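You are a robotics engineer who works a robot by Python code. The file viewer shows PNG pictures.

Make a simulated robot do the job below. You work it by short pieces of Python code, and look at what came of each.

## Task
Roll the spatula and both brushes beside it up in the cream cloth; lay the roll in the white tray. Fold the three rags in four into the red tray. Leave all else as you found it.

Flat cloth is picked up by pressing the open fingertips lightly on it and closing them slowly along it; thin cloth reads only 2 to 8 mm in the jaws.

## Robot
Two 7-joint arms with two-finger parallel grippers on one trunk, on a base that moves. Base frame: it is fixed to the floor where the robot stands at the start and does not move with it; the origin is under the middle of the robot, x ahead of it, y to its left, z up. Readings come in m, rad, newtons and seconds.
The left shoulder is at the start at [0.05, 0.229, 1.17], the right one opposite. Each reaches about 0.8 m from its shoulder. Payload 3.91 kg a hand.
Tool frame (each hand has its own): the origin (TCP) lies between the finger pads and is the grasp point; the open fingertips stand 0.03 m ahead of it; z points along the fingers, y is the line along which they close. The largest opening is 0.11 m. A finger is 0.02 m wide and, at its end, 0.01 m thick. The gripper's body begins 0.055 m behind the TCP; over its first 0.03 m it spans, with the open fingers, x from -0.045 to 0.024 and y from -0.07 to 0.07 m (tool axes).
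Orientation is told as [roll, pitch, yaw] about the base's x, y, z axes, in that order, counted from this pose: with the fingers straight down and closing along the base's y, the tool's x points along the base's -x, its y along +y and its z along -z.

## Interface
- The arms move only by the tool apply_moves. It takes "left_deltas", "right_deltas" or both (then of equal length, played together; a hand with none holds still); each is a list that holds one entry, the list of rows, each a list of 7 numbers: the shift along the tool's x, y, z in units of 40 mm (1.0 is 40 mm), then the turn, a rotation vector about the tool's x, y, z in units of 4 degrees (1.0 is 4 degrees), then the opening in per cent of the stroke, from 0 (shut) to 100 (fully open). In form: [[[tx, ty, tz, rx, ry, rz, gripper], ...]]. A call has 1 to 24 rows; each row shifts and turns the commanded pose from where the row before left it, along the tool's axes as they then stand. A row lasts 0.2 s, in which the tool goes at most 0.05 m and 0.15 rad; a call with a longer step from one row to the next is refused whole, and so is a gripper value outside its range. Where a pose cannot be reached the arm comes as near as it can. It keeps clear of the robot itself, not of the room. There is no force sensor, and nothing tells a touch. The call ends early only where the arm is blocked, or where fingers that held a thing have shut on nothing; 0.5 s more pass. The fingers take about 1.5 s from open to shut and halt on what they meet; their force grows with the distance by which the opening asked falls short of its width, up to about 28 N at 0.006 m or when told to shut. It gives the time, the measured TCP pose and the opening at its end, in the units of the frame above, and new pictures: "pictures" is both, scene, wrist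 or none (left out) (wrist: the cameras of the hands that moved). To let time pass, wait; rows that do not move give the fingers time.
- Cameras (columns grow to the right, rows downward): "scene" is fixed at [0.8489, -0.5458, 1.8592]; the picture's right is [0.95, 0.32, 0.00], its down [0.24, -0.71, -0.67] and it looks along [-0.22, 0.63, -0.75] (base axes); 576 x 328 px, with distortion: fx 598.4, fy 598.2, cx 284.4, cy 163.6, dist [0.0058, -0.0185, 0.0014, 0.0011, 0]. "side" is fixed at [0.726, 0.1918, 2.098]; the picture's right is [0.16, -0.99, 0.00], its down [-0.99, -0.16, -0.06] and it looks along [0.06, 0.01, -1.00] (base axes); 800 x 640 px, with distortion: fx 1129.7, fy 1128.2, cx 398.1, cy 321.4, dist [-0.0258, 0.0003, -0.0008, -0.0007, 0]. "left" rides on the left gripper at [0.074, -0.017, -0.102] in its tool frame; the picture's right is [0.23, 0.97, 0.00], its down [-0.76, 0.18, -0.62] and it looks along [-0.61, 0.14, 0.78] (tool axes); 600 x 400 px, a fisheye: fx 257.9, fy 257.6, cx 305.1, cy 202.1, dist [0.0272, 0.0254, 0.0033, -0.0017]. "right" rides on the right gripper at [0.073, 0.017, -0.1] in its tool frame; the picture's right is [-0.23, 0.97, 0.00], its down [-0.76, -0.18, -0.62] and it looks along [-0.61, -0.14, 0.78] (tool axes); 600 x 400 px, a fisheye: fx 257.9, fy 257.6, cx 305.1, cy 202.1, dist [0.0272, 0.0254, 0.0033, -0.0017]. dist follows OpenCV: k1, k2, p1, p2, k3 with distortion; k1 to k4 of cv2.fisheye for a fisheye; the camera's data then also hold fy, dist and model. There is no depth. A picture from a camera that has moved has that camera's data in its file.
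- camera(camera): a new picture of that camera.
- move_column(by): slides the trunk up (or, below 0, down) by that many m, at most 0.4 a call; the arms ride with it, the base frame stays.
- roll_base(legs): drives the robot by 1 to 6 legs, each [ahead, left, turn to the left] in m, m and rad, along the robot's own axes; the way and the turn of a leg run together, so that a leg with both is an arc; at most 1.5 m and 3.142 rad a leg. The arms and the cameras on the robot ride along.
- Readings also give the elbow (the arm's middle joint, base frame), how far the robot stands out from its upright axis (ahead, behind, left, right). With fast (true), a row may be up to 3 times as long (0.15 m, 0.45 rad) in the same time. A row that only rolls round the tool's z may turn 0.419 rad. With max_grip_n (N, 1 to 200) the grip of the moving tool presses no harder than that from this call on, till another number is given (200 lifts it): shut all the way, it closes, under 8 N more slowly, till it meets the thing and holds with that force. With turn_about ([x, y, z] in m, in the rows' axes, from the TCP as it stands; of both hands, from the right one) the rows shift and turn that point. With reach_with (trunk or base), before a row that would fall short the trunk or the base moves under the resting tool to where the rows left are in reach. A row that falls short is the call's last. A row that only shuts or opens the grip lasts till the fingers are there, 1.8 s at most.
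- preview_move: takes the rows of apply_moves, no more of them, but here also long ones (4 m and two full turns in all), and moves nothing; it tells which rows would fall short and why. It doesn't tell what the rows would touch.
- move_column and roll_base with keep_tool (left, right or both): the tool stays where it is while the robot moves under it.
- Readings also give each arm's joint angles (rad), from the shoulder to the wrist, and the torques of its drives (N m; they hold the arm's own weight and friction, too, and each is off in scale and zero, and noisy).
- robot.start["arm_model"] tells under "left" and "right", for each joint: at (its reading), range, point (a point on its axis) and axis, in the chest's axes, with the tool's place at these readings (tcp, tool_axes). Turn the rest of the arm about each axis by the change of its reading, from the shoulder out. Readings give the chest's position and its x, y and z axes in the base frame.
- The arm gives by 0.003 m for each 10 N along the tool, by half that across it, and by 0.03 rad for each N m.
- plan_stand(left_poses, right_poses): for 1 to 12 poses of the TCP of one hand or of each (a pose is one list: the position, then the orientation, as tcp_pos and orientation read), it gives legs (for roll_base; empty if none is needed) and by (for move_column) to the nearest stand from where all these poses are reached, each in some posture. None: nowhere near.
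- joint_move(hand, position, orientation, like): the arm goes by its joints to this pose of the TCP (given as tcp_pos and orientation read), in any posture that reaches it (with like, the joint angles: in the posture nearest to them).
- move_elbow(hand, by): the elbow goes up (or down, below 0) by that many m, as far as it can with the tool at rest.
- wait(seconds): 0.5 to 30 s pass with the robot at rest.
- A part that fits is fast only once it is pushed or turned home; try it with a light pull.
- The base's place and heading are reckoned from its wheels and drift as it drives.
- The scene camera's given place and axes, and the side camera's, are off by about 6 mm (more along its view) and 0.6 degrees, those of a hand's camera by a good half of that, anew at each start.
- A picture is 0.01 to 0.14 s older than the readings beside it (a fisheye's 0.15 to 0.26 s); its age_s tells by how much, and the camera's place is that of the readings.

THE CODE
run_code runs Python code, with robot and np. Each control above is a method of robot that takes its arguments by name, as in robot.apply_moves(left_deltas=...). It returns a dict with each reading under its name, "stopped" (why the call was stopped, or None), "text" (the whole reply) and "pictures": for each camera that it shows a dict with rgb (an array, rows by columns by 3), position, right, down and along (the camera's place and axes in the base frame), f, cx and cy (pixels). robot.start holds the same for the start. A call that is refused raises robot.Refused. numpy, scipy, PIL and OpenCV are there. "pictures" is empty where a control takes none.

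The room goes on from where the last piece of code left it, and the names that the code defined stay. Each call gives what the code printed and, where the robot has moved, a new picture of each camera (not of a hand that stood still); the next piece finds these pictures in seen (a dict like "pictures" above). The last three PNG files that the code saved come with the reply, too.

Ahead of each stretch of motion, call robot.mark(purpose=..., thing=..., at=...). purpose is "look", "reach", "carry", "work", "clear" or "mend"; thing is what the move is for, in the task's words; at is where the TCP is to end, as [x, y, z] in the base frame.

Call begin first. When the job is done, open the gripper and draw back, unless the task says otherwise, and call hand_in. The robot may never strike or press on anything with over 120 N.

Request:
begin()

```text
The code runs in /workdir/runs/start0.
t: 0.0
left_tcp_pos: [0.4385, 0.3435, 1.0485]
left_orientation: [-0.01, 0.0, 0.0]
left_width: 0.11
left_joint angles: [1.763, 1.166, -1.593, 1.798, 1.688, -1.698, 0.639]
left_joint torques: [9.59, -1.56, 5.45, -1.02, 0.04, -0.13, 0.02]
left_elbow: [0.1881, 0.5061, 1.1958]
right_tcp_pos: [0.4106, -0.0885, 1.0541]
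right_orientation: [0.005, -0.005, -0.007]
right_width: 0.11
right_joint angles: [1.716, 0.553, -1.503, 1.878, -1.412, 1.665, -1.798]
right_joint torques: [11.33, 0.73, 6.05, -0.67, -0.08, 0.11, 0.03]
right_elbow: [0.321, -0.3749, 1.2111]
trunk travel left (down, up): [-0.39, 0.113]
robot x, y, heading: [0.0014, 0.0017, 0.002]
stands out: [0.49, 0.3, 0.57, 0.43]
chest position: [0.0003, -0.0, 1.1701]
chest axes: [[1.0, 0.0, 0.0], [0.0, 1.0, 0.0], [0.0, 0.0, 1.0]]
at 0 s; pictures: scene, right, left, side
```

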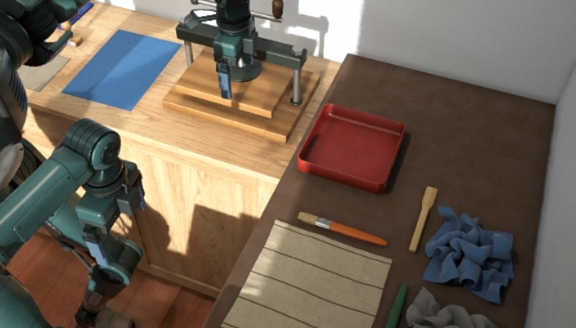

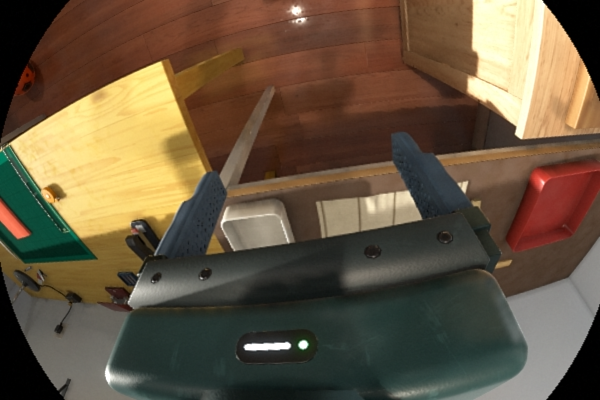

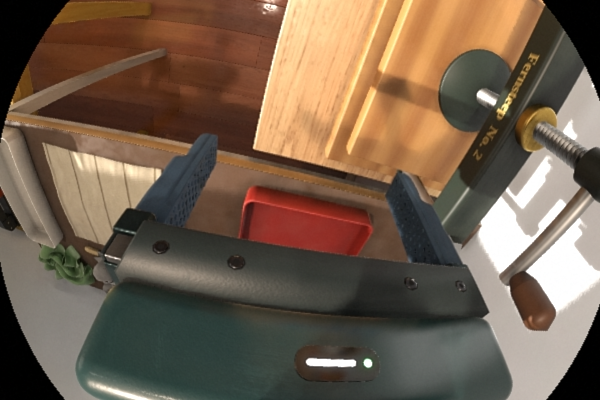

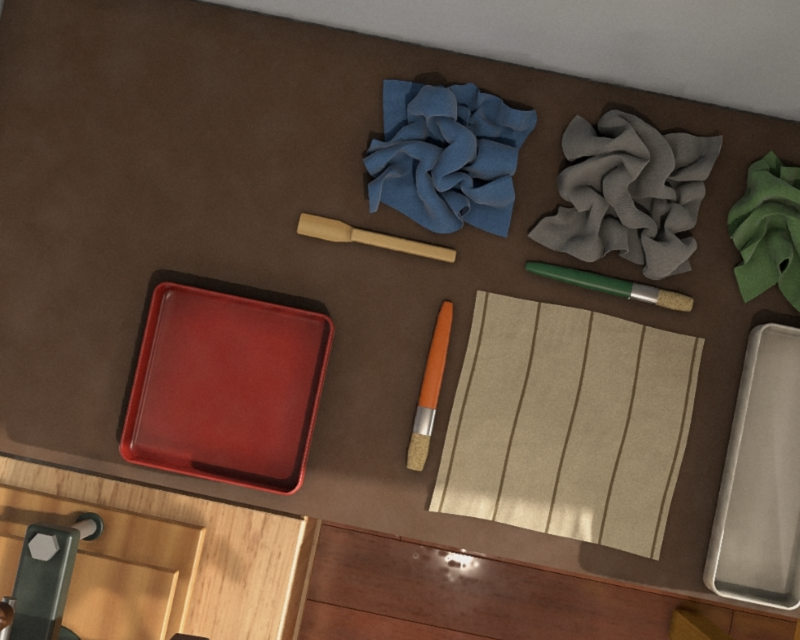

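```python
import json, os
print(os.getcwd(), os.listdir('.'))
s=robot.start
for k,v in s.items():
    if k=='pictures':
        for c,p in v.items():
            print(c,{kk:(vv if kk!='rgb' else vv.shape) for kk,vv in p.items()})
    elif k!='text': print(k,v)
from PIL import Image
import cv2
Image.fromarray(s['pictures']['side']['rgb']).resize((1600,1280),Image.LANCZOS).save('side0.png')
Image.fromarray(s['pictures']['scene']['rgb']).resize((1728,984),Image.LANCZOS).save('scene0.png')
print([x for x in dir(robot) if not x.startswith('_')])
```

```text
/workdir/runs/start0 ['now.json', '.link', '.new', '.mark', '.shown', 'printed.txt', 'pics']
stopped None
t 0.0
left_tcp_pos [0.4385, 0.3435, 1.0485]
left_orientation [-0.01, 0.0, 0.0]
left_width 0.11
left_joint angles [1.763, 1.166, -1.593, 1.798, 1.688, -1.698, 0.639]
left_joint torques [9.59, -1.56, 5.45, -1.02, 0.04, -0.13, 0.02]
left_elbow [0.1881, 0.5061, 1.1958]
right_tcp_pos [0.4106, -0.0885, 1.0541]
right_orientation [0.005, -0.005, -0.007]
right_width 0.11
right_joint angles [1.716, 0.553, -1.503, 1.878, -1.412, 1.665, -1.798]
right_joint torques [11.33, 0.73, 6.05, -0.67, -0.08, 0.11, 0.03]
right_elbow [0.321, -0.3749, 1.2111]
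trunk travel left (down, up) [-0.39, 0.113]
robot x, y, heading [0.0014, 0.0017, 0.002]
stands out [0.49, 0.3, 0.57, 0.43]
chest position [0.0003, -0.0, 1.1701]
chest axes [[1.0, 0.0, 0.0], [0.0, 1.0, 0.0], [0.0, 0.0, 1.0]]
scene {'position': array([ 0.8489, -0.5458,  1.8592]), 'right': array([0.9459, 0.3245, 0.    ]), 'down': array([ 0.2422, -0.7061, -0.6654]), 'along': array([-0.2159,  0.6294, -0.7465]), 'f': 598.4, 'cx': 284.4, 'cy': 163.6, 'fy': 598.2, 'dist': array([ 0.0058, -0.0185,  0.0014,  0.0011,  0.    ]), 'model': 'radial', 'age_s': 0.089, 'rgb': (328, 576, 3)}
right {'position': array([ 0.3381, -0.0712,  1.1546]), 'right': array([0.234 , 0.9722, 0.0057]), 'down': array([ 0.7565, -0.1858,  0.6271]), 'along': array([ 0.6108, -0.1424, -0.7789]), 'f': 257.9, 'cx': 305.1, 'cy': 202.1, 'fy': 257.6, 'dist': array([ 0.0272,  0.0254,  0.0033, -0.0017]), 'model': 'fisheye', 'age_s': 0.223, 'rgb': (400, 600, 3)}
left {'position': array([0.3653, 0.327 , 1.1505]), 'right': array([-0.2274,  0.9738, -0.0102]), 'down': array([0.7614, 0.1843, 0.6215]), 'along': array([ 0.6071,  0.1336, -0.7833]), 'f': 257.9, 'cx': 305.1, 'cy': 202.1, 'fy': 257.6, 'dist': array([ 0.0272,  0.0254,  0.0033, -0.0017]), 'model': 'fisheye', 'age_s': 0.196, 'rgb': (400, 600, 3)}
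side {'position': array([0.726 , 0.1918, 2.098 ]), 'right': array([ 0.157 , -0.9876,  0.    ]), 'down': array([-0.9859, -0.1567, -0.059 ]), 'along': array([ 0.0583,  0.0093, -0.9983]), 'f': 1129.7, 'cx': 398.1, 'cy': 321.4, 'fy': 1128.2, 'dist': array([-0.0258,  0.0003, -0.0008, -0.0007,  0.    ]), 'model': 'radial', 'age_s': 0.085, 'rgb': (640, 800, 3)}
arm_model {'left': {'at': [1.76313, 1.1664, -1.59296, 1.79699, 1.68843, -1.69855, 0.63809], 'range': [[-1.15192, 2.96706], [-0.40143, 2.56563], [-2.56563, 2.56563], [0.03491, 2.51327], [-2.86234, 2.86234], [-2.00713, 2.00713], [-3.00197, 3.00197]], 'point': [[0.05, 0.1646, 0.0], [0.05, 0.229, 0.0], [0.0859, 0.3145, 0.007], [0.1878, 0.5061, 0.0264], [0.2759, 0.4657, 0.0413], [0.4385, 0.3454, 0.0685], [0.4384, 0.3449, 0.0135]], 'axis': [[0.0, -1.0, 0.0], [-0.1911, 0.0, 0.9816], [-0.3862, -0.9193, -0.0752], [0.1711, 0.0087, -0.9852], [-0.7967, 0.5895, -0.1331], [-0.5957, -0.8032, 0.0086], [0.0005, 0.0103, 0.9999]], 'slides': [False, False, False, False, False, False, False], 'tcp': [0.4384, 0.3435, -0.1215], 'tool_axes': [[-1.0, 0.0, 0.0005], [0.0, 0.9999, -0.0103], [-0.0005, -0.0103, -0.9999]]}, 'right': {'at': [1.71636, 0.55292, -1.50273, 1.87745, -1.41267, 1.66452, -1.79786], 'range': [[-1.15192, 2.96706], [-0.40143, 2.56563], [-2.56563, 2.56563], [0.03491, 2.51327], [-2.86234, 2.86234], [-2.00713, 2.00713], [-3.00197, 3.00197]], 'point': [[0.05, -0.1646, 0.0], [0.05, -0.229, 0.0], [0.1283, -0.2778, 0.0115], [0.3212, -0.3748, 0.0411], [0.3624, -0.2868, 0.0539], [0.4095, -0.0893, 0.0742], [0.4098, -0.0891, 0.0192]], 'axis': [[0.0, -1.0, 0.0], [0.1451, 0.0, -0.9894], [0.842, -0.5252, 0.1234], [-0.1801, -0.0579, 0.9819], [0.2306, 0.968, 0.0994], [-0.9727, 0.2321, -0.0043], [0.0055, 0.0047, -1.0]], 'slides': [False, False, False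, False, False, False, False], 'tcp': [0.4105, -0.0884, -0.1158], 'tool_axes': [[-1.0, 0.0073, -0.0055], [0.0072, 1.0, 0.0047], [0.0055, 0.0047, -1.0]]}}
['Refused', 'start']
at 0 s; pictures: side0.png, scene0.png
```

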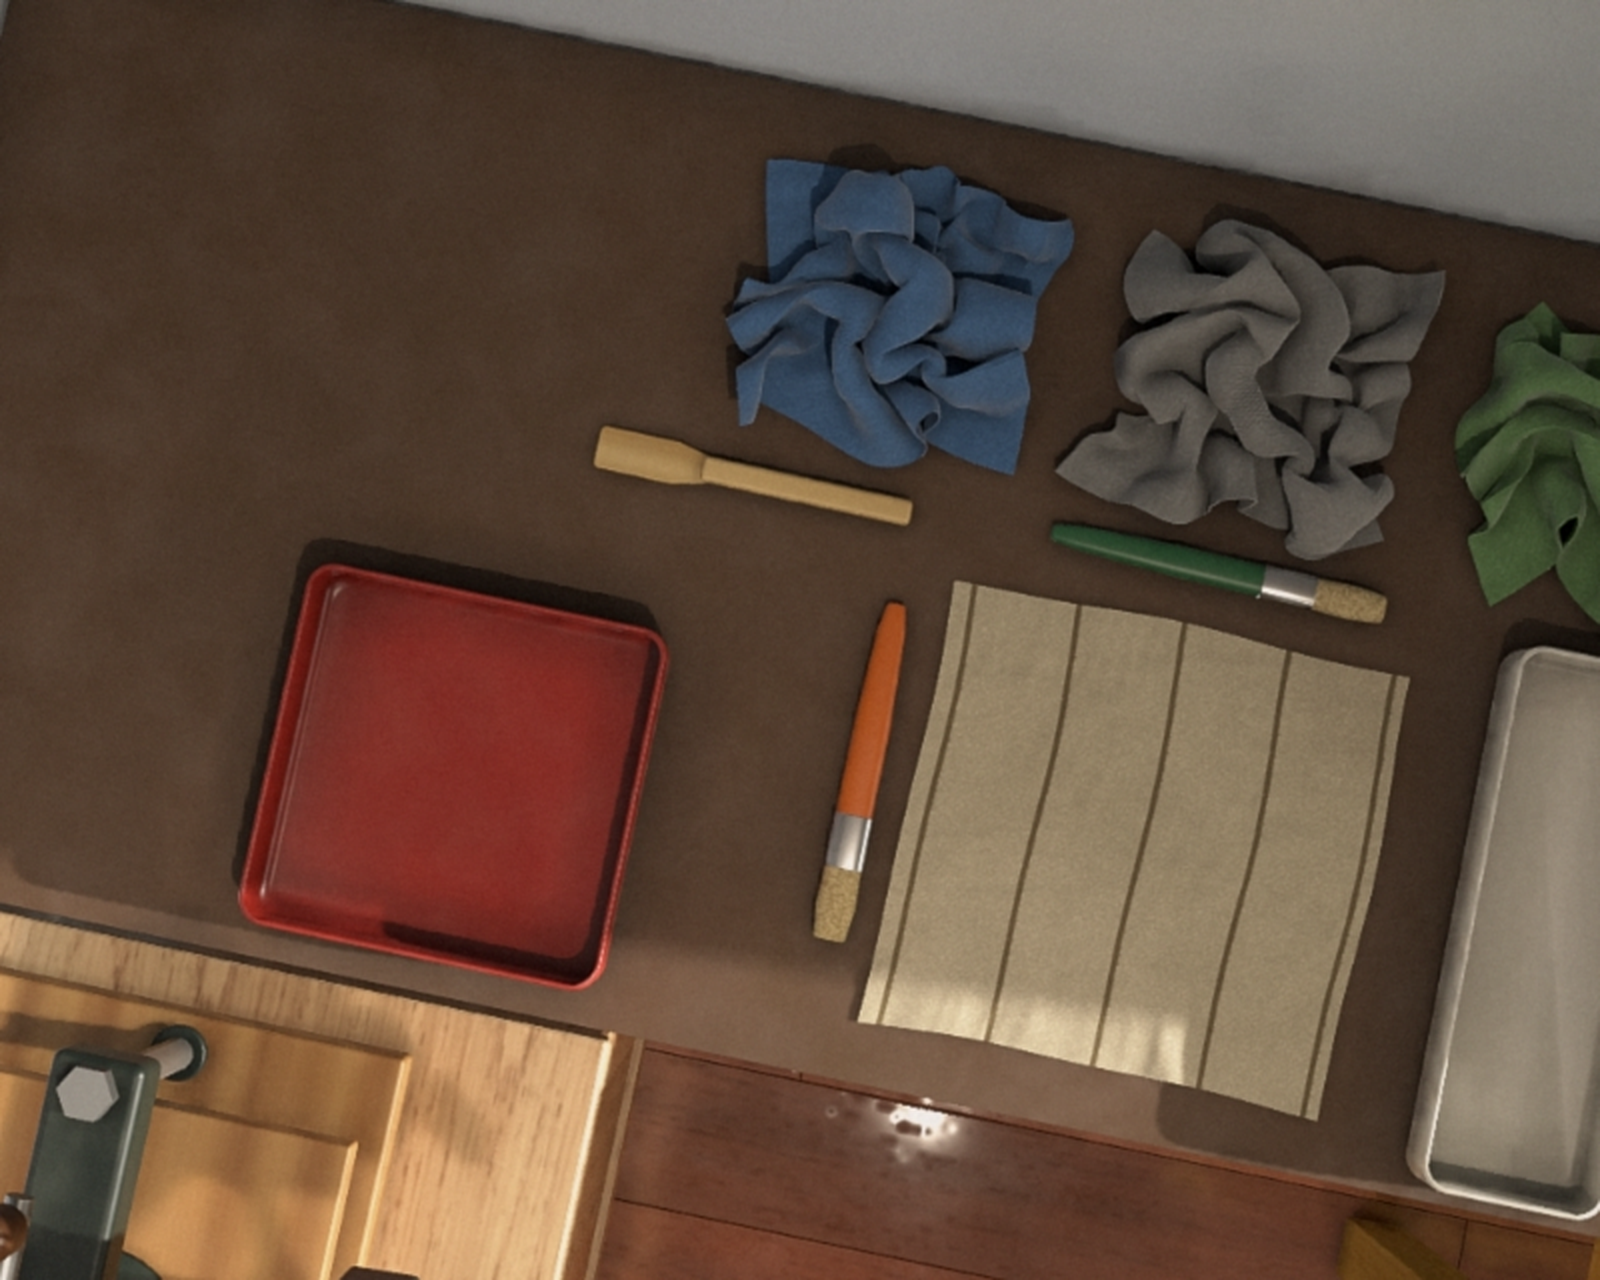

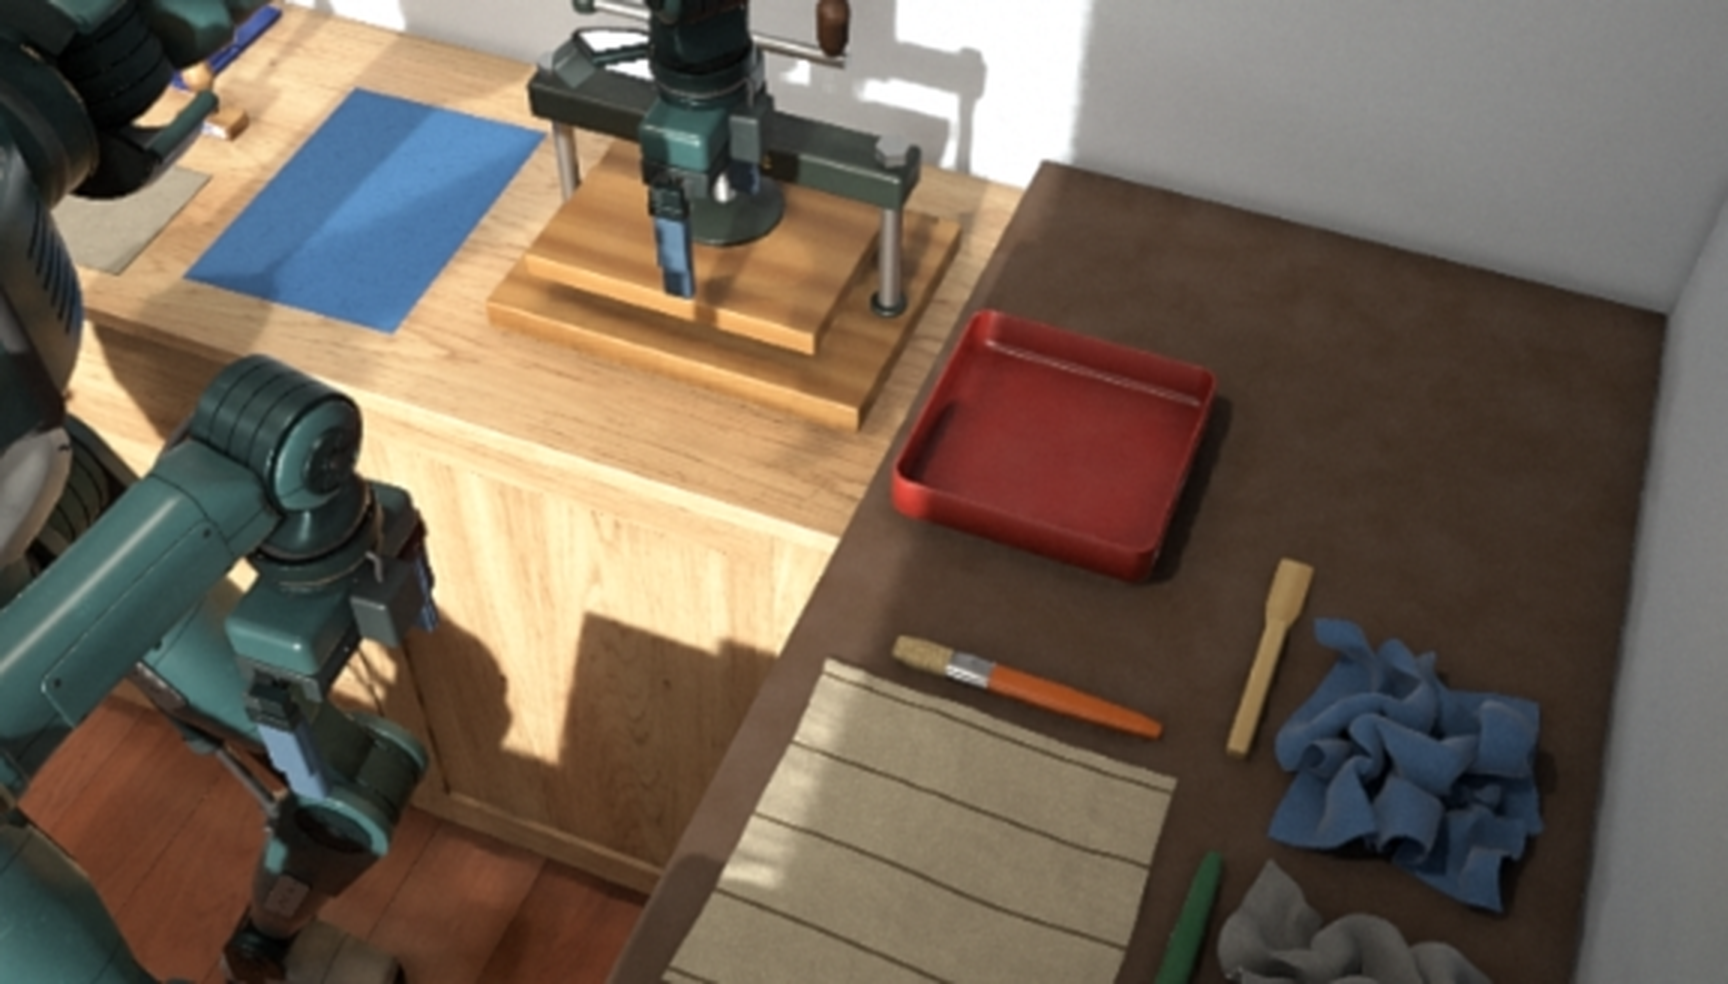

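```python
from scipy.spatial.transform import Rotation as Rot
from PIL import Image, ImageDraw
import cv2
def K_(c): return np.array([[c['f'],0,c['cx']],[0,c.get('fy',c['f']),c['cy']],[0,0,1.]])
def R_(c): return np.array([c['right'],c['down'],c['along']],float)  # rows
def ray(c,uv):
    p=np.array(uv,float).reshape(-1,1,2)
    if c.get('model')=='fisheye': n=cv2.fisheye.undistortPoints(p,K_(c),np.array(c['dist'],float))
    else: n=cv2.undistortPoints(p,K_(c),np.array(c['dist'],float))
    n=n.reshape(-1,2); d=np.c_[n,np.ones(len(n))]@R_(c)
    d/=np.linalg.norm(d,axis=1)[:,None]
    return d if np.ndim(uv)>1 else d[0]
def onz(c,uv,z):
    d=ray(c,uv); o=np.array(c['position'])
    t=(z-o[2])/d[...,2]
    return o+d*(t[...,None] if np.ndim(t) else t)
def proj(c,P):
    P=np.array(P,float); Q=(P.reshape(-1,3)-c['position'])@R_(c).T
    if c.get('model')=='fisheye':
        r=np.hypot(Q[:,0],Q[:,1]); th=np.arctan2(r,Q[:,2]); k=c['dist']
        td=th*(1+k[0]*th**2+k[1]*th**4+k[2]*th**6+k[3]*th**8)
        uv=np.c_[c['f']*td*Q[:,0]/(r+1e-12)+c['cx'],c['fy']*td*Q[:,1]/(r+1e-12)+c['cy']]
    else:
        uv,_=cv2.projectPoints(Q.reshape(-1,1,3),np.zeros(3),np.zeros(3),K_(c),np.array(c['dist'],float)); uv=uv.reshape(-1,2)
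    return uv if P.ndim>1 else uv[0]
def tri(*obs):
    A=np.zeros((3,3)); b=np.zeros(3); L=[]
    for c,uv in obs:
        d=ray(c,uv); o=np.array(c['position']); M=np.eye(3)-np.outer(d,d); A+=M; b+=M@o; L.append((M,o))
    p=np.linalg.solve(A,b)
    return p,[float(np.linalg.norm(M@(p-o))) for M,o in L]
np.set_printoptions(precision=4,suppress=True,linewidth=150)
P0=robot.start['pictures']; sd=P0['side']; sc=P0['scene']
pairs={'cloth nearL':((858,1021),(826,659)),'cloth farL':((955,581),(1177,778)),'orange tip':((896,602),(1161,731)),'spat end':((911,513),(1238,752)),'green tip':((1051,533),(1213,853)),'blue cornerNR':((1015,474),(1270,835)),'grey corner':((1056,469),(1272,860))}
for k,(a,b) in pairs.items():
    print(k,tri((sd,np.array(a)/2-.25),(sc,np.array(b)/3-1/3)))
```

```text
cloth nearL (array([0.5977, 0.1377, 0.8704]), [0.0033985801339976836, 0.003398580133997646])
cloth farL (array([0.8426, 0.1229, 0.869 ]), [0.0024463631186931074, 0.002446363118693134])
orange tip (array([0.8255, 0.153 , 0.8723]), [0.002869472995817047, 0.0028694729958171454])
spat end (array([0.8756, 0.1526, 0.873 ]), [0.0020697758355926192, 0.0020697758355925112])
green tip (array([0.8761, 0.0752, 0.8706]), [0.003079576373140432, 0.003079576373140487])
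blue cornerNR (array([0.9063, 0.0997, 0.8701]), [0.0019044720476075843, 0.001904472047607546])
grey corner (array([0.9109, 0.0784, 0.8765]), [0.0025653620209019016, 0.0025653620209021067])
at 0 s; pictures: none, as the robot has not moved
```

```python
ZT=0.868
def ortho(c,z=None,xr=(0.45,1.2),yr=(-0.45,0.8),ppm=1200,grid=0.05,name=None,marks=(),gain=1.0):
    z=ZT if z is None else z
    W=int((yr[1]-yr[0])*ppm); H=int((xr[1]-xr[0])*ppm)
    ys=yr[1]-(np.arange(W)+.5)/ppm; xs=xr[1]-(np.arange(H)+.5)/ppm
    X,Y=np.meshgrid(xs,ys,indexing='ij')
    Pts=np.stack([X,Y,np.full_like(X,z)],-1).reshape(-1,3)
    Q=(Pts-c['position'])@R_(c).T
    if c.get('model')=='fisheye': uv=proj(c,Pts)
    else:
        x=Q[:,0]/Q[:,2]; y=Q[:,1]/Q[:,2]; r2=x*x+y*y; k=c['dist']
        f=1+k[0]*r2+k[1]*r2*r2+k[4]*r2**3
        uv=np.c_[c['f']*(x*f+2*k[2]*x*y+k[3]*(r2+2*x*x))+c['cx'],c['fy']*(y*f+k[2]*(r2+2*y*y)+2*k[3]*x*y)+c['cy']]
    uv=uv.reshape(H,W,2).astype(np.float32)
    im=cv2.remap(c['rgb'],uv[...,0],uv[...,1],cv2.INTER_CUBIC)
    if gain!=1: im=np.clip(im.astype(float)*gain,0,255).astype(np.uint8)
    I=Image.fromarray(im); d=ImageDraw.Draw(I,'RGBA')
    if grid:
        for x in np.arange(np.ceil(xr[0]/grid)*grid,xr[1],grid):
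            r=(xr[1]-x)*ppm; d.line([(0,r),(W,r)],fill=(255,255,255,50)); d.text((2,r-11),'%.2f'%x,fill=(255,255,0,255))
        for y in np.arange(np.ceil(yr[0]/grid)*grid,yr[1],grid):
            q=(yr[1]-y)*ppm; d.line([(q,0),(q,H)],fill=(255,255,255,50)); d.text((q+2,2),'%.2f'%y,fill=(255,255,0,255))
    for m in marks:
        q=(yr[1]-m[1])*ppm; r=(xr[1]-m[0])*ppm; d.ellipse([q-4,r-4,q+4,r+4],outline=(255,0,255,255),width=2)
    if name: I.save(name)
    return I
ortho(sd,name='o1.png',yr=(-0.35,0.75),ppm=1400,gain=1.3)
ortho(P0['right'],name='o2.png',xr=(0,1.2),yr=(-1.0,0.6),ppm=800,grid=0.1)
ortho(P0['left'],name='o3.png',xr=(0,1.2),yr=(-0.6,1.0),ppm=800,grid=0.1)
```

```text
at 0 s; pictures: o1.png, o2.png, o3.png
```

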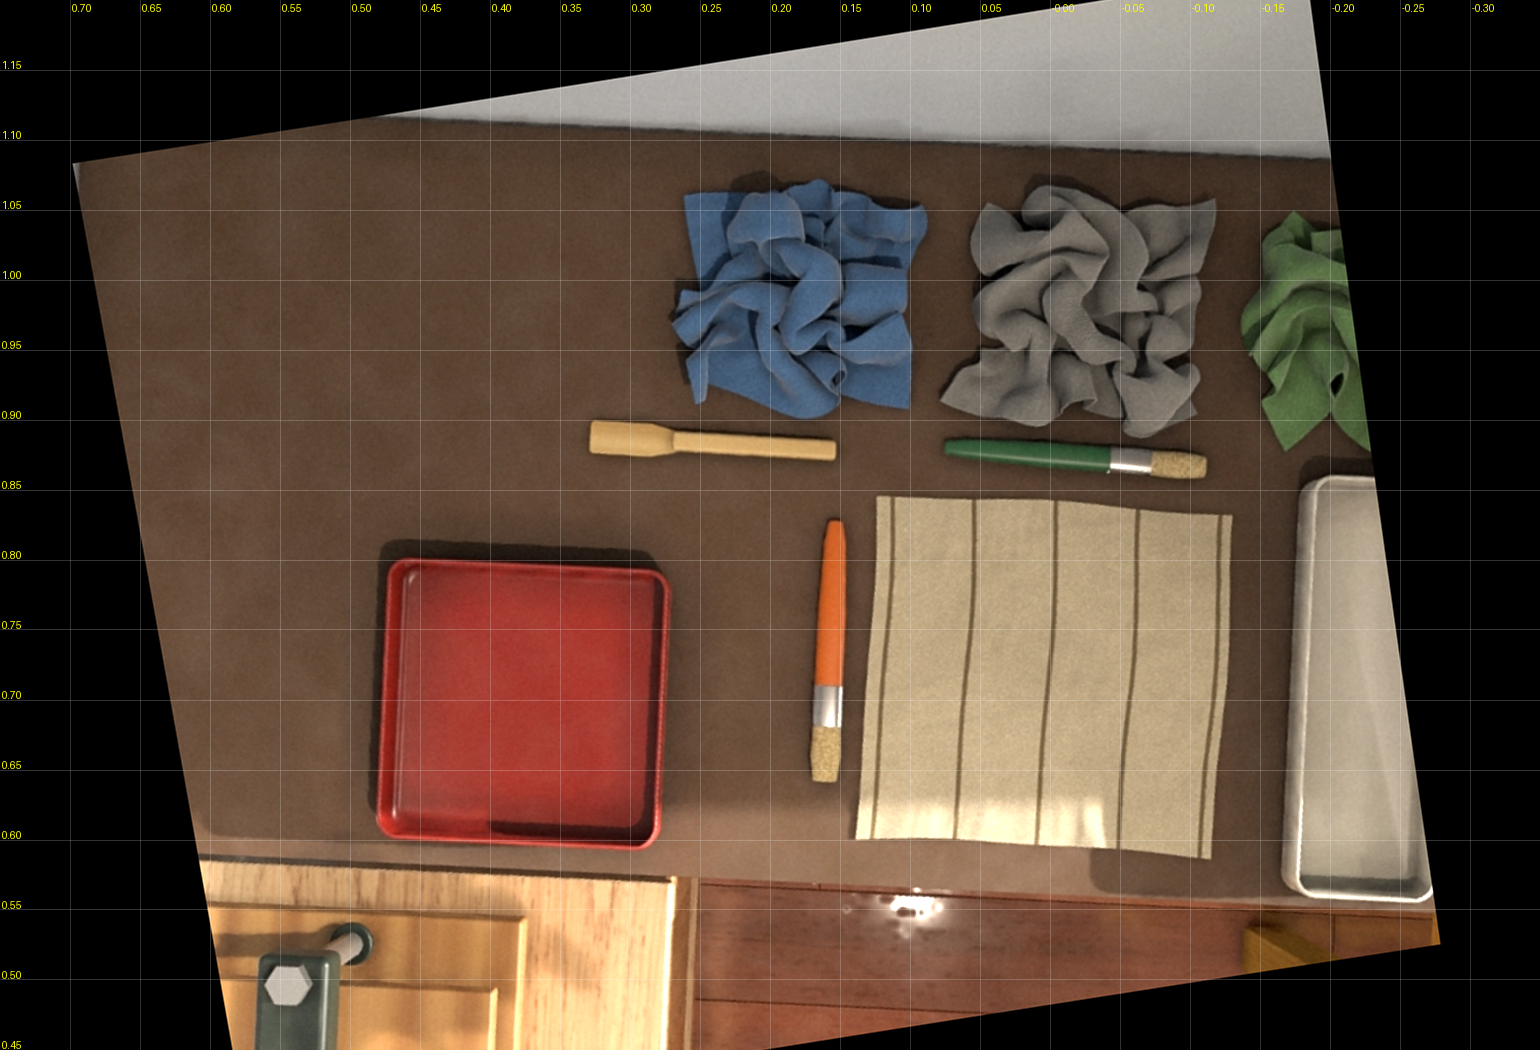

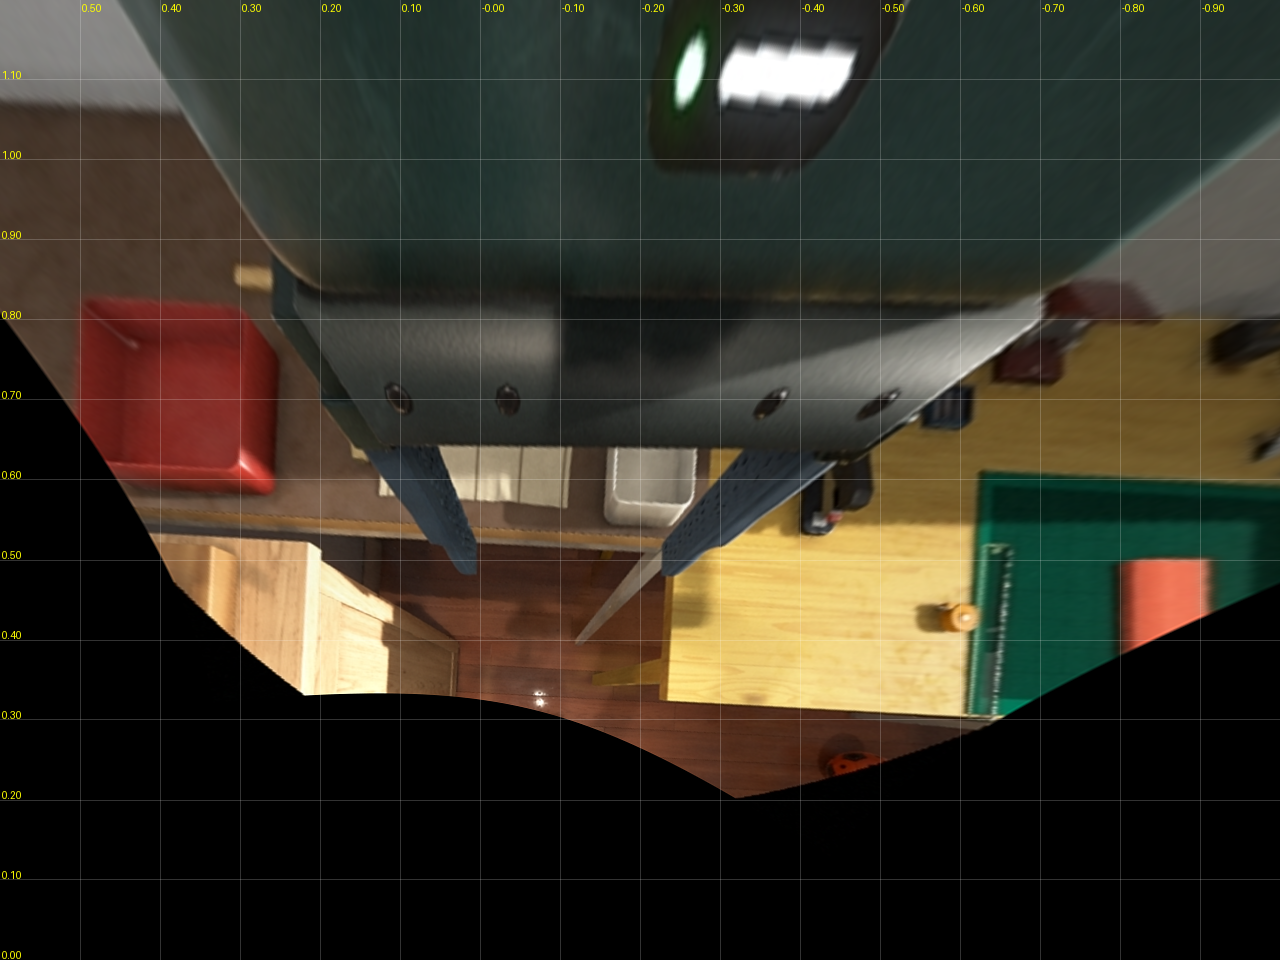

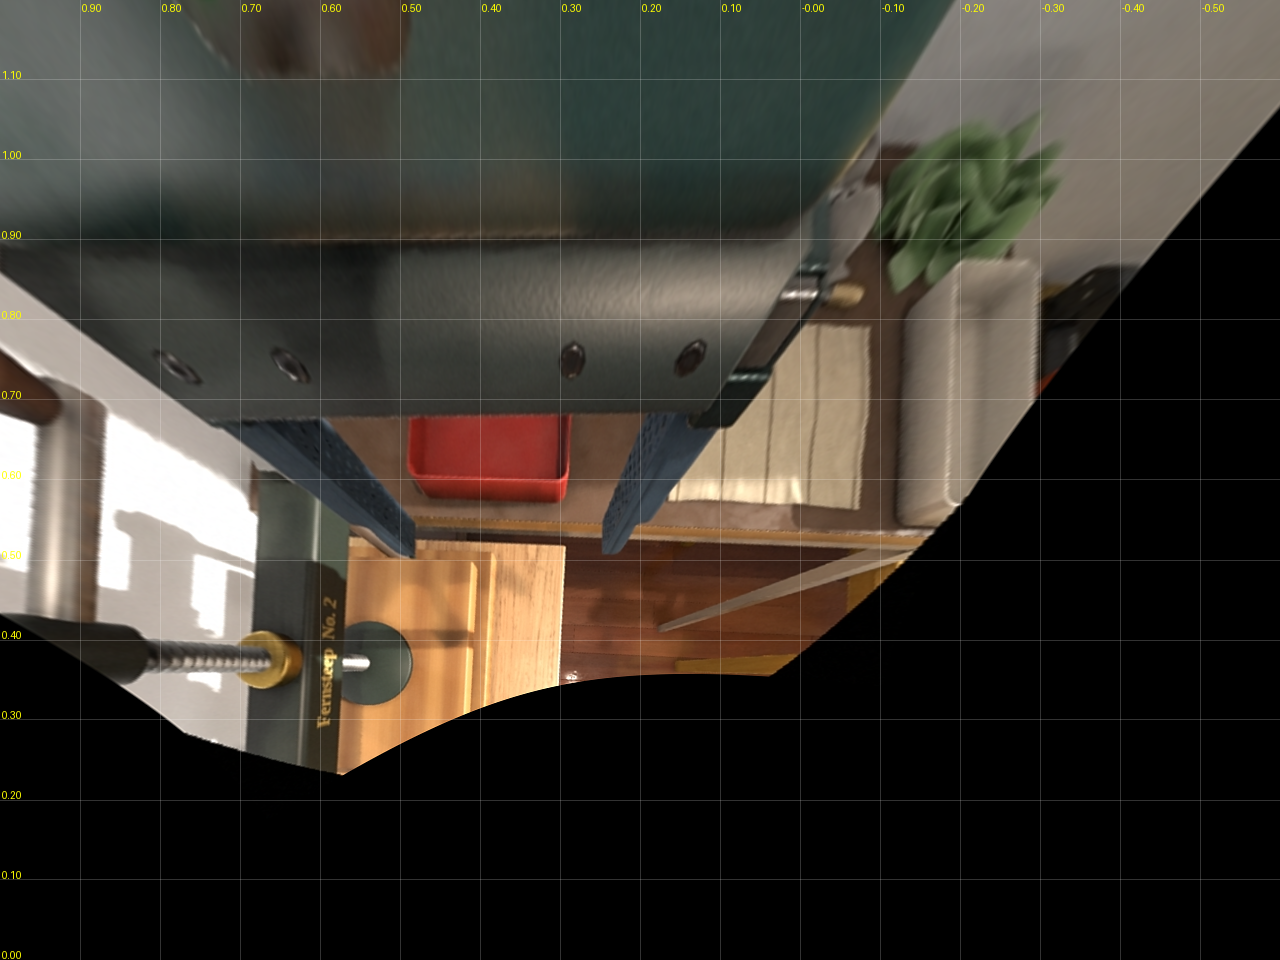

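```python
def crop(c,box,s,name,gain=1.0,step=20,pts=()):
    im=c['rgb'] if isinstance(c,dict) else c
    x0,y0,x1,y1=box
    I=Image.fromarray(np.clip(im.astype(float)*gain,0,255).astype(np.uint8)).crop(box).resize((int((x1-x0)*s),int((y1-y0)*s)),Image.BICUBIC)
    d=ImageDraw.Draw(I,'RGBA')
    if step:
        for x in range((x0//step+1)*step,x1,step):
            d.line([((x-x0+.5)*s,0),((x-x0+.5)*s,8)],fill=(255,255,0,255)); d.text(((x-x0+.5)*s+2,8),str(x),fill=(255,255,0,255))
        for y in range((y0//step+1)*step,y1,step):
            d.line([(0,(y-y0+.5)*s),(8,(y-y0+.5)*s)],fill=(255,255,0,255)); d.text((10,(y-y0+.5)*s-5),str(y),fill=(255,255,0,255))
    for p in pts:
        q=((p[0]-x0+.5)*s,(p[1]-y0+.5)*s); d.ellipse([q[0]-4,q[1]-4,q[0]+4,q[1]+4],outline=(255,0,255,255),width=2)
    if name: I.save(name)
    return I
crop(P0['right'],(200,120,600,300),4,'a.png')
crop(P0['left'],(0,100,400,320),4,'b.png')
```

```text
at 0 s; pictures: a.png, b.png
```

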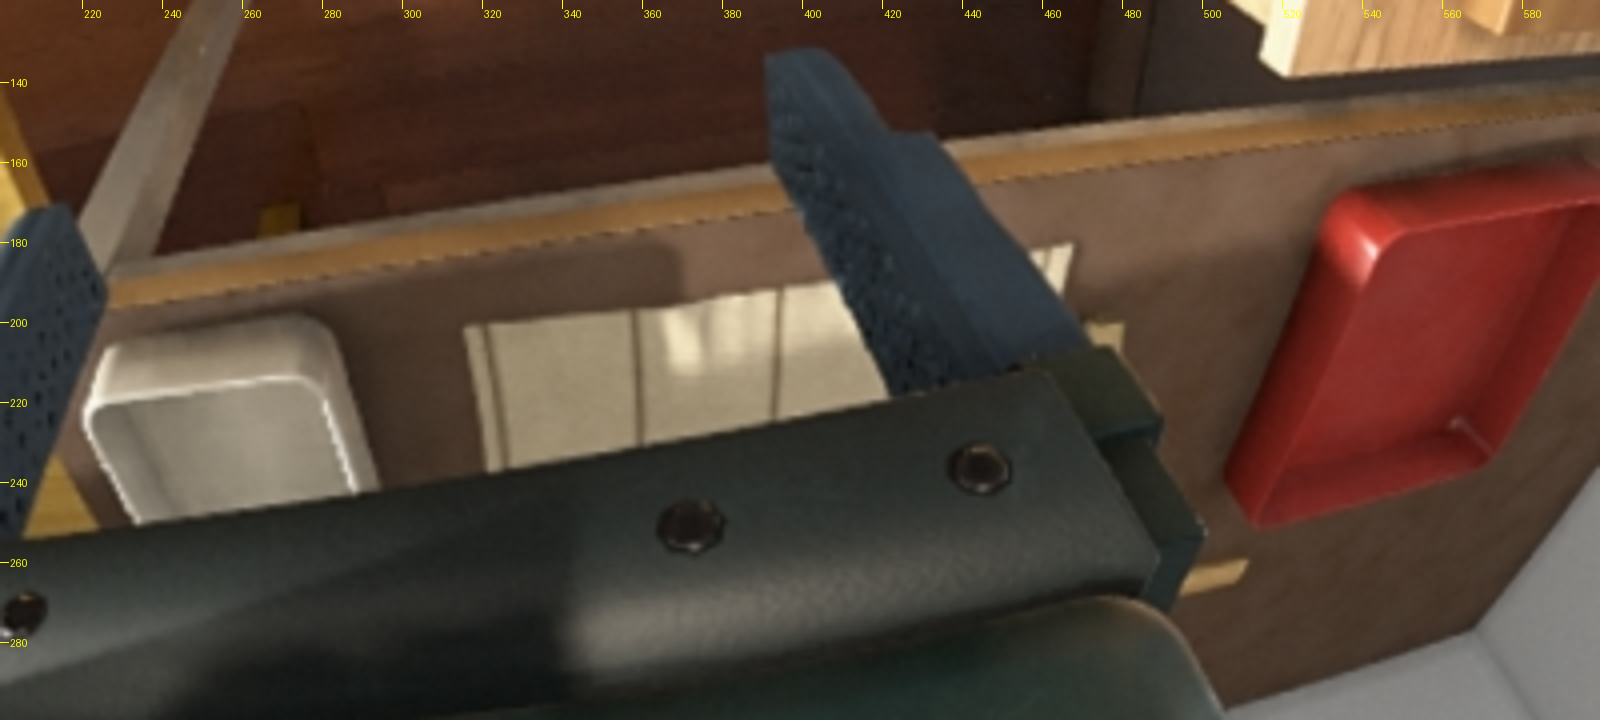

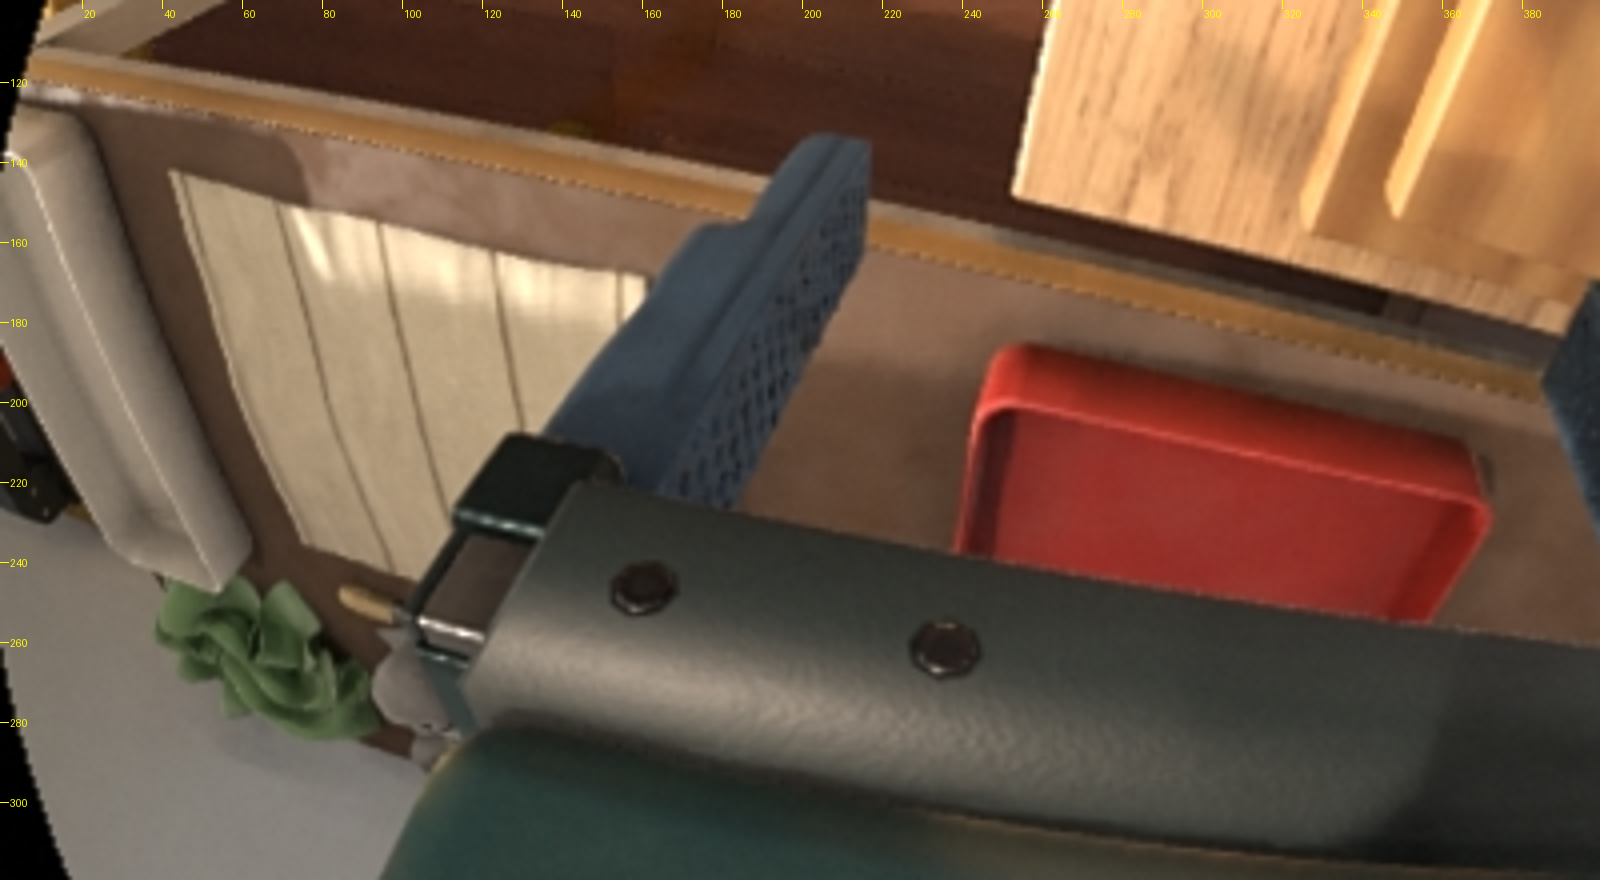

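```python
from scipy.optimize import least_squares
S=lambda x,y:('side',(x/2-.25,y/2-.25)); C=lambda x,y:('scene',(x/3-1/3,y/3-1/3))
A=lambda x,y:('right',(200+x/4-.5,120+y/4-.5)); B=lambda x,y:('left',(x/4-.5,100+y/4-.5))
obs={
'nr':([S(1317,1120),A(464,326),B(169,171)],0.002),
's1n':([S(1303,1115),A(485,324),B(182,173),C(668,968)],0.002),
's2n':([S(1199,1086),A(634,311),B(277,202),C(715,888)],0.002),
's3n':([S(1094,1067),A(780,289),B(379,221),C(755,812)],0.002),
's4n':([S(988,1041),B(494,251),C(792,742)],0.002),
's5n':([S(881,1023),A(1052,246),B(616,272),C(822,672)],0.002),
'nl':([S(858,1021),A(1074,243),B(645,276),C(826,659)],0.002),
'fr':([S(1410,678),B(302,543)],0.002),
's2f':([S(1288,651),B(393,571)],0.002),
's3f':([S(1185,623),C(1123,946)],0.002),
's4f':([S(1080,605),C(1149,865)],0.002),
'fl':([S(955,581),C(1177,778)],0.002),
'sp1':([S(603,427),A(1240,582),C(1313,566)],None),
'sp2':([S(594,463),A(1249,560),C(1281,560)],None),
'bench':([S(612,1033),A(1288,76),B(1016,195)],None),
'tc':([C(1668,313),A(1477,628)],0.0),
'bl':([S(1015,474),C(1270,835)],None),
'gr':([S(1056,469),C(1272,860)],None),
}
def adj(c,p):
    d=dict(c); Rm=R_(c)@Rot.from_rotvec(p[3:6]).as_matrix().T
    d['right'],d['down'],d['along']=Rm; d['position']=np.array(c['position'])+p[:3]; return d
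cams=['side','scene','right','left']; names=list(obs)
X0=[tri(*[(P0[c],uv) for c,uv in obs[n][0]])[0] for n in names]
for n,x in zip(names,X0): print(n,x)
def res(v):
    cs={c:adj(P0[c],v[6*i:6*i+6]) for i,c in enumerate(cams)}; zt=v[24]; r=[]
    for i,c in enumerate(cams):
        p=v[6*i:6*i+6]
        if i<2: r+=list((R_(P0[c])@p[:3])/np.array([.005,.005,.012]))+list(p[3:]/0.008)
        else: r+=list(p[:3]/.004)+list(p[3:]/0.006)
    for j,n in enumerate(names):
        X=v[25+3*j:28+3*j]
        for c,uv in obs[n][0]: r+=list((proj(cs[c],X)-uv)/0.6)
        if obs[n][1] is not None: r.append((X[2]-zt-obs[n][1])/0.001)
    return np.array(r)
sol=least_squares(res,np.r_[np.zeros(24),0.85,np.ravel(X0)],loss='soft_l1')
print(sol.x[:24].reshape(4,6),sol.x[24],sol.cost)
cov=np.linalg.inv(sol.jac.T@sol.jac); print(np.sqrt(np.diag(cov))[24:28])
for j,n in enumerate(names): print(n,sol.x[25+3*j:28+3*j])
print(np.round(res(sol.x),1))
```

```text
nr [ 0.5847 -0.1164  0.8404]
s1n [ 0.5812 -0.1037  0.8476]
s2n [ 0.5882 -0.045   0.8476]
s3n [0.5906 0.0138 0.847 ]
s4n [0.5943 0.0744 0.8465]
s5n [0.5949 0.1325 0.8477]
nl [0.5945 0.1444 0.8473]
fr [ 0.8362 -0.1363  0.8369]
s2f [ 0.8403 -0.0669  0.8348]
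s3f [ 0.8382 -0.0047  0.8698]
s4f [0.8398 0.0537 0.8707]
fl [0.8426 0.1229 0.869 ]
sp1 [0.8972 0.3303 0.8573]
sp2 [0.876  0.331  0.8551]
bench [0.5623 0.2805 0.796 ]
tc [1.1284 0.7022 0.8509]
bl [0.9063 0.0997 0.8701]
gr [0.9109 0.0784 0.8765]
[[ 0.0004  0.0005  0.002   0.0086  0.0009 -0.002 ]
 [ 0.002  -0.0035 -0.0064 -0.0008 -0.0069  0.0021]
 [-0.0036  0.0029 -0.0006 -0.0057  0.0009  0.0057]
 [ 0.0014 -0.0012  0.0028  0.0084 -0.0018 -0.0027]] 0.8378142606655732 17.578091386201912
[0.005  0.0039 0.0041 0.0051]
nr [ 0.5824 -0.1101  0.8403]
s1n [ 0.5836 -0.1023  0.8397]
s2n [ 0.5906 -0.0431  0.8397]
s3n [0.5925 0.016  0.8397]
s4n [0.5973 0.076  0.8395]
s5n [0.5974 0.1358 0.8398]
nl [0.5969 0.1481 0.8396]
fr [ 0.8324 -0.1267  0.84  ]
s2f [ 0.8367 -0.0573  0.8397]
s3f [0.8432 0.0023 0.8401]
s4f [0.8445 0.0619 0.8402]
fl [0.8472 0.1327 0.8399]
sp1 [0.9022 0.3409 0.8431]
sp2 [0.8815 0.3427 0.84  ]
bench [0.5625 0.2862 0.791 ]
tc [1.1359 0.7166 0.8375]
bl [0.9119 0.1087 0.842 ]
gr [0.917  0.087  0.8489]
[-0.1 -0.1 -0.2  1.1  0.1 -0.2  0.2  1.4  0.2 -0.1 -0.9  0.3 -0.9  0.7 -0.1 -0.9  0.2  0.9  0.3 -0.3  0.7  1.4 -0.3 -0.4 -0.1 -0.2 -0.3  0.2  0.3
 -0.8  0.4  0.   0.1 -0.6  0.2  0.2 -0.2  0.5 -0.5 -0.1  0.   0.   0.4  0.1 -0.5 -0.5  0.5  0.2 -0.1 -0.1 -0.8  0.5 -0.3 -0.9  0.1 -1.3  0.2 -0.2
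 -0.1 -0.4 -0.7 -0.3 -0.1 -0.4 -0.3  0.   0.5 -0.2  0.6  0.7  0.3 -0.1  0.2 -0.   0.8  0.   1.2 -0.7 -0.   0.1  0.7 -0.1 -0.2  0.2  0.1  0.6 -0.1
  0.2  0.3  0.4  0.9  0.8 -0.1 -0.3  0.5  1.   0.6  0.3 -0.4 -0.1 -0.3  0.8  0.4 -0.  -0.2 -0.4  0.1  0.1  0.1 -0.1  0.1 -0.1 -0.1 -0.1  0.4  0.2
  0.6 -0.8  1.7 -0.3 -0.8  0.5 -3.  -0.1 -0.3  0.9 -0.2 -0.4 -0.3  0.7 -0.3  0.  -0.5 -1.2 -0.1  0.  -0.2 -0.3 -0. ]
at 0 s; pictures: none, as the robot has not moved
```

```python
import time
CAL={c:sol.x[6*i:6*i+6].copy() for i,c in enumerate(cams)}
ZT=0.838
c0={c:adj(P0[c],CAL[c]) for c in cams}
crop(P0['right'],(100,0,600,260),3.2,'a.png',gain=1.4)
crop(P0['left'],(0,0,320,160),5,'b.png',gain=1.4)
crop(P0['scene'],(0,150,260,328),6,'c.png',gain=1.5)
import importlib
for m in ['mujoco','numba','torch','matplotlib','skimage']:
    print(m, importlib.util.find_spec(m) is not None)
print(os.cpu_count())
```

```text
mujoco True
numba False
torch False
matplotlib False
skimage False
2
at 0 s; pictures: a.png, b.png, c.png
```

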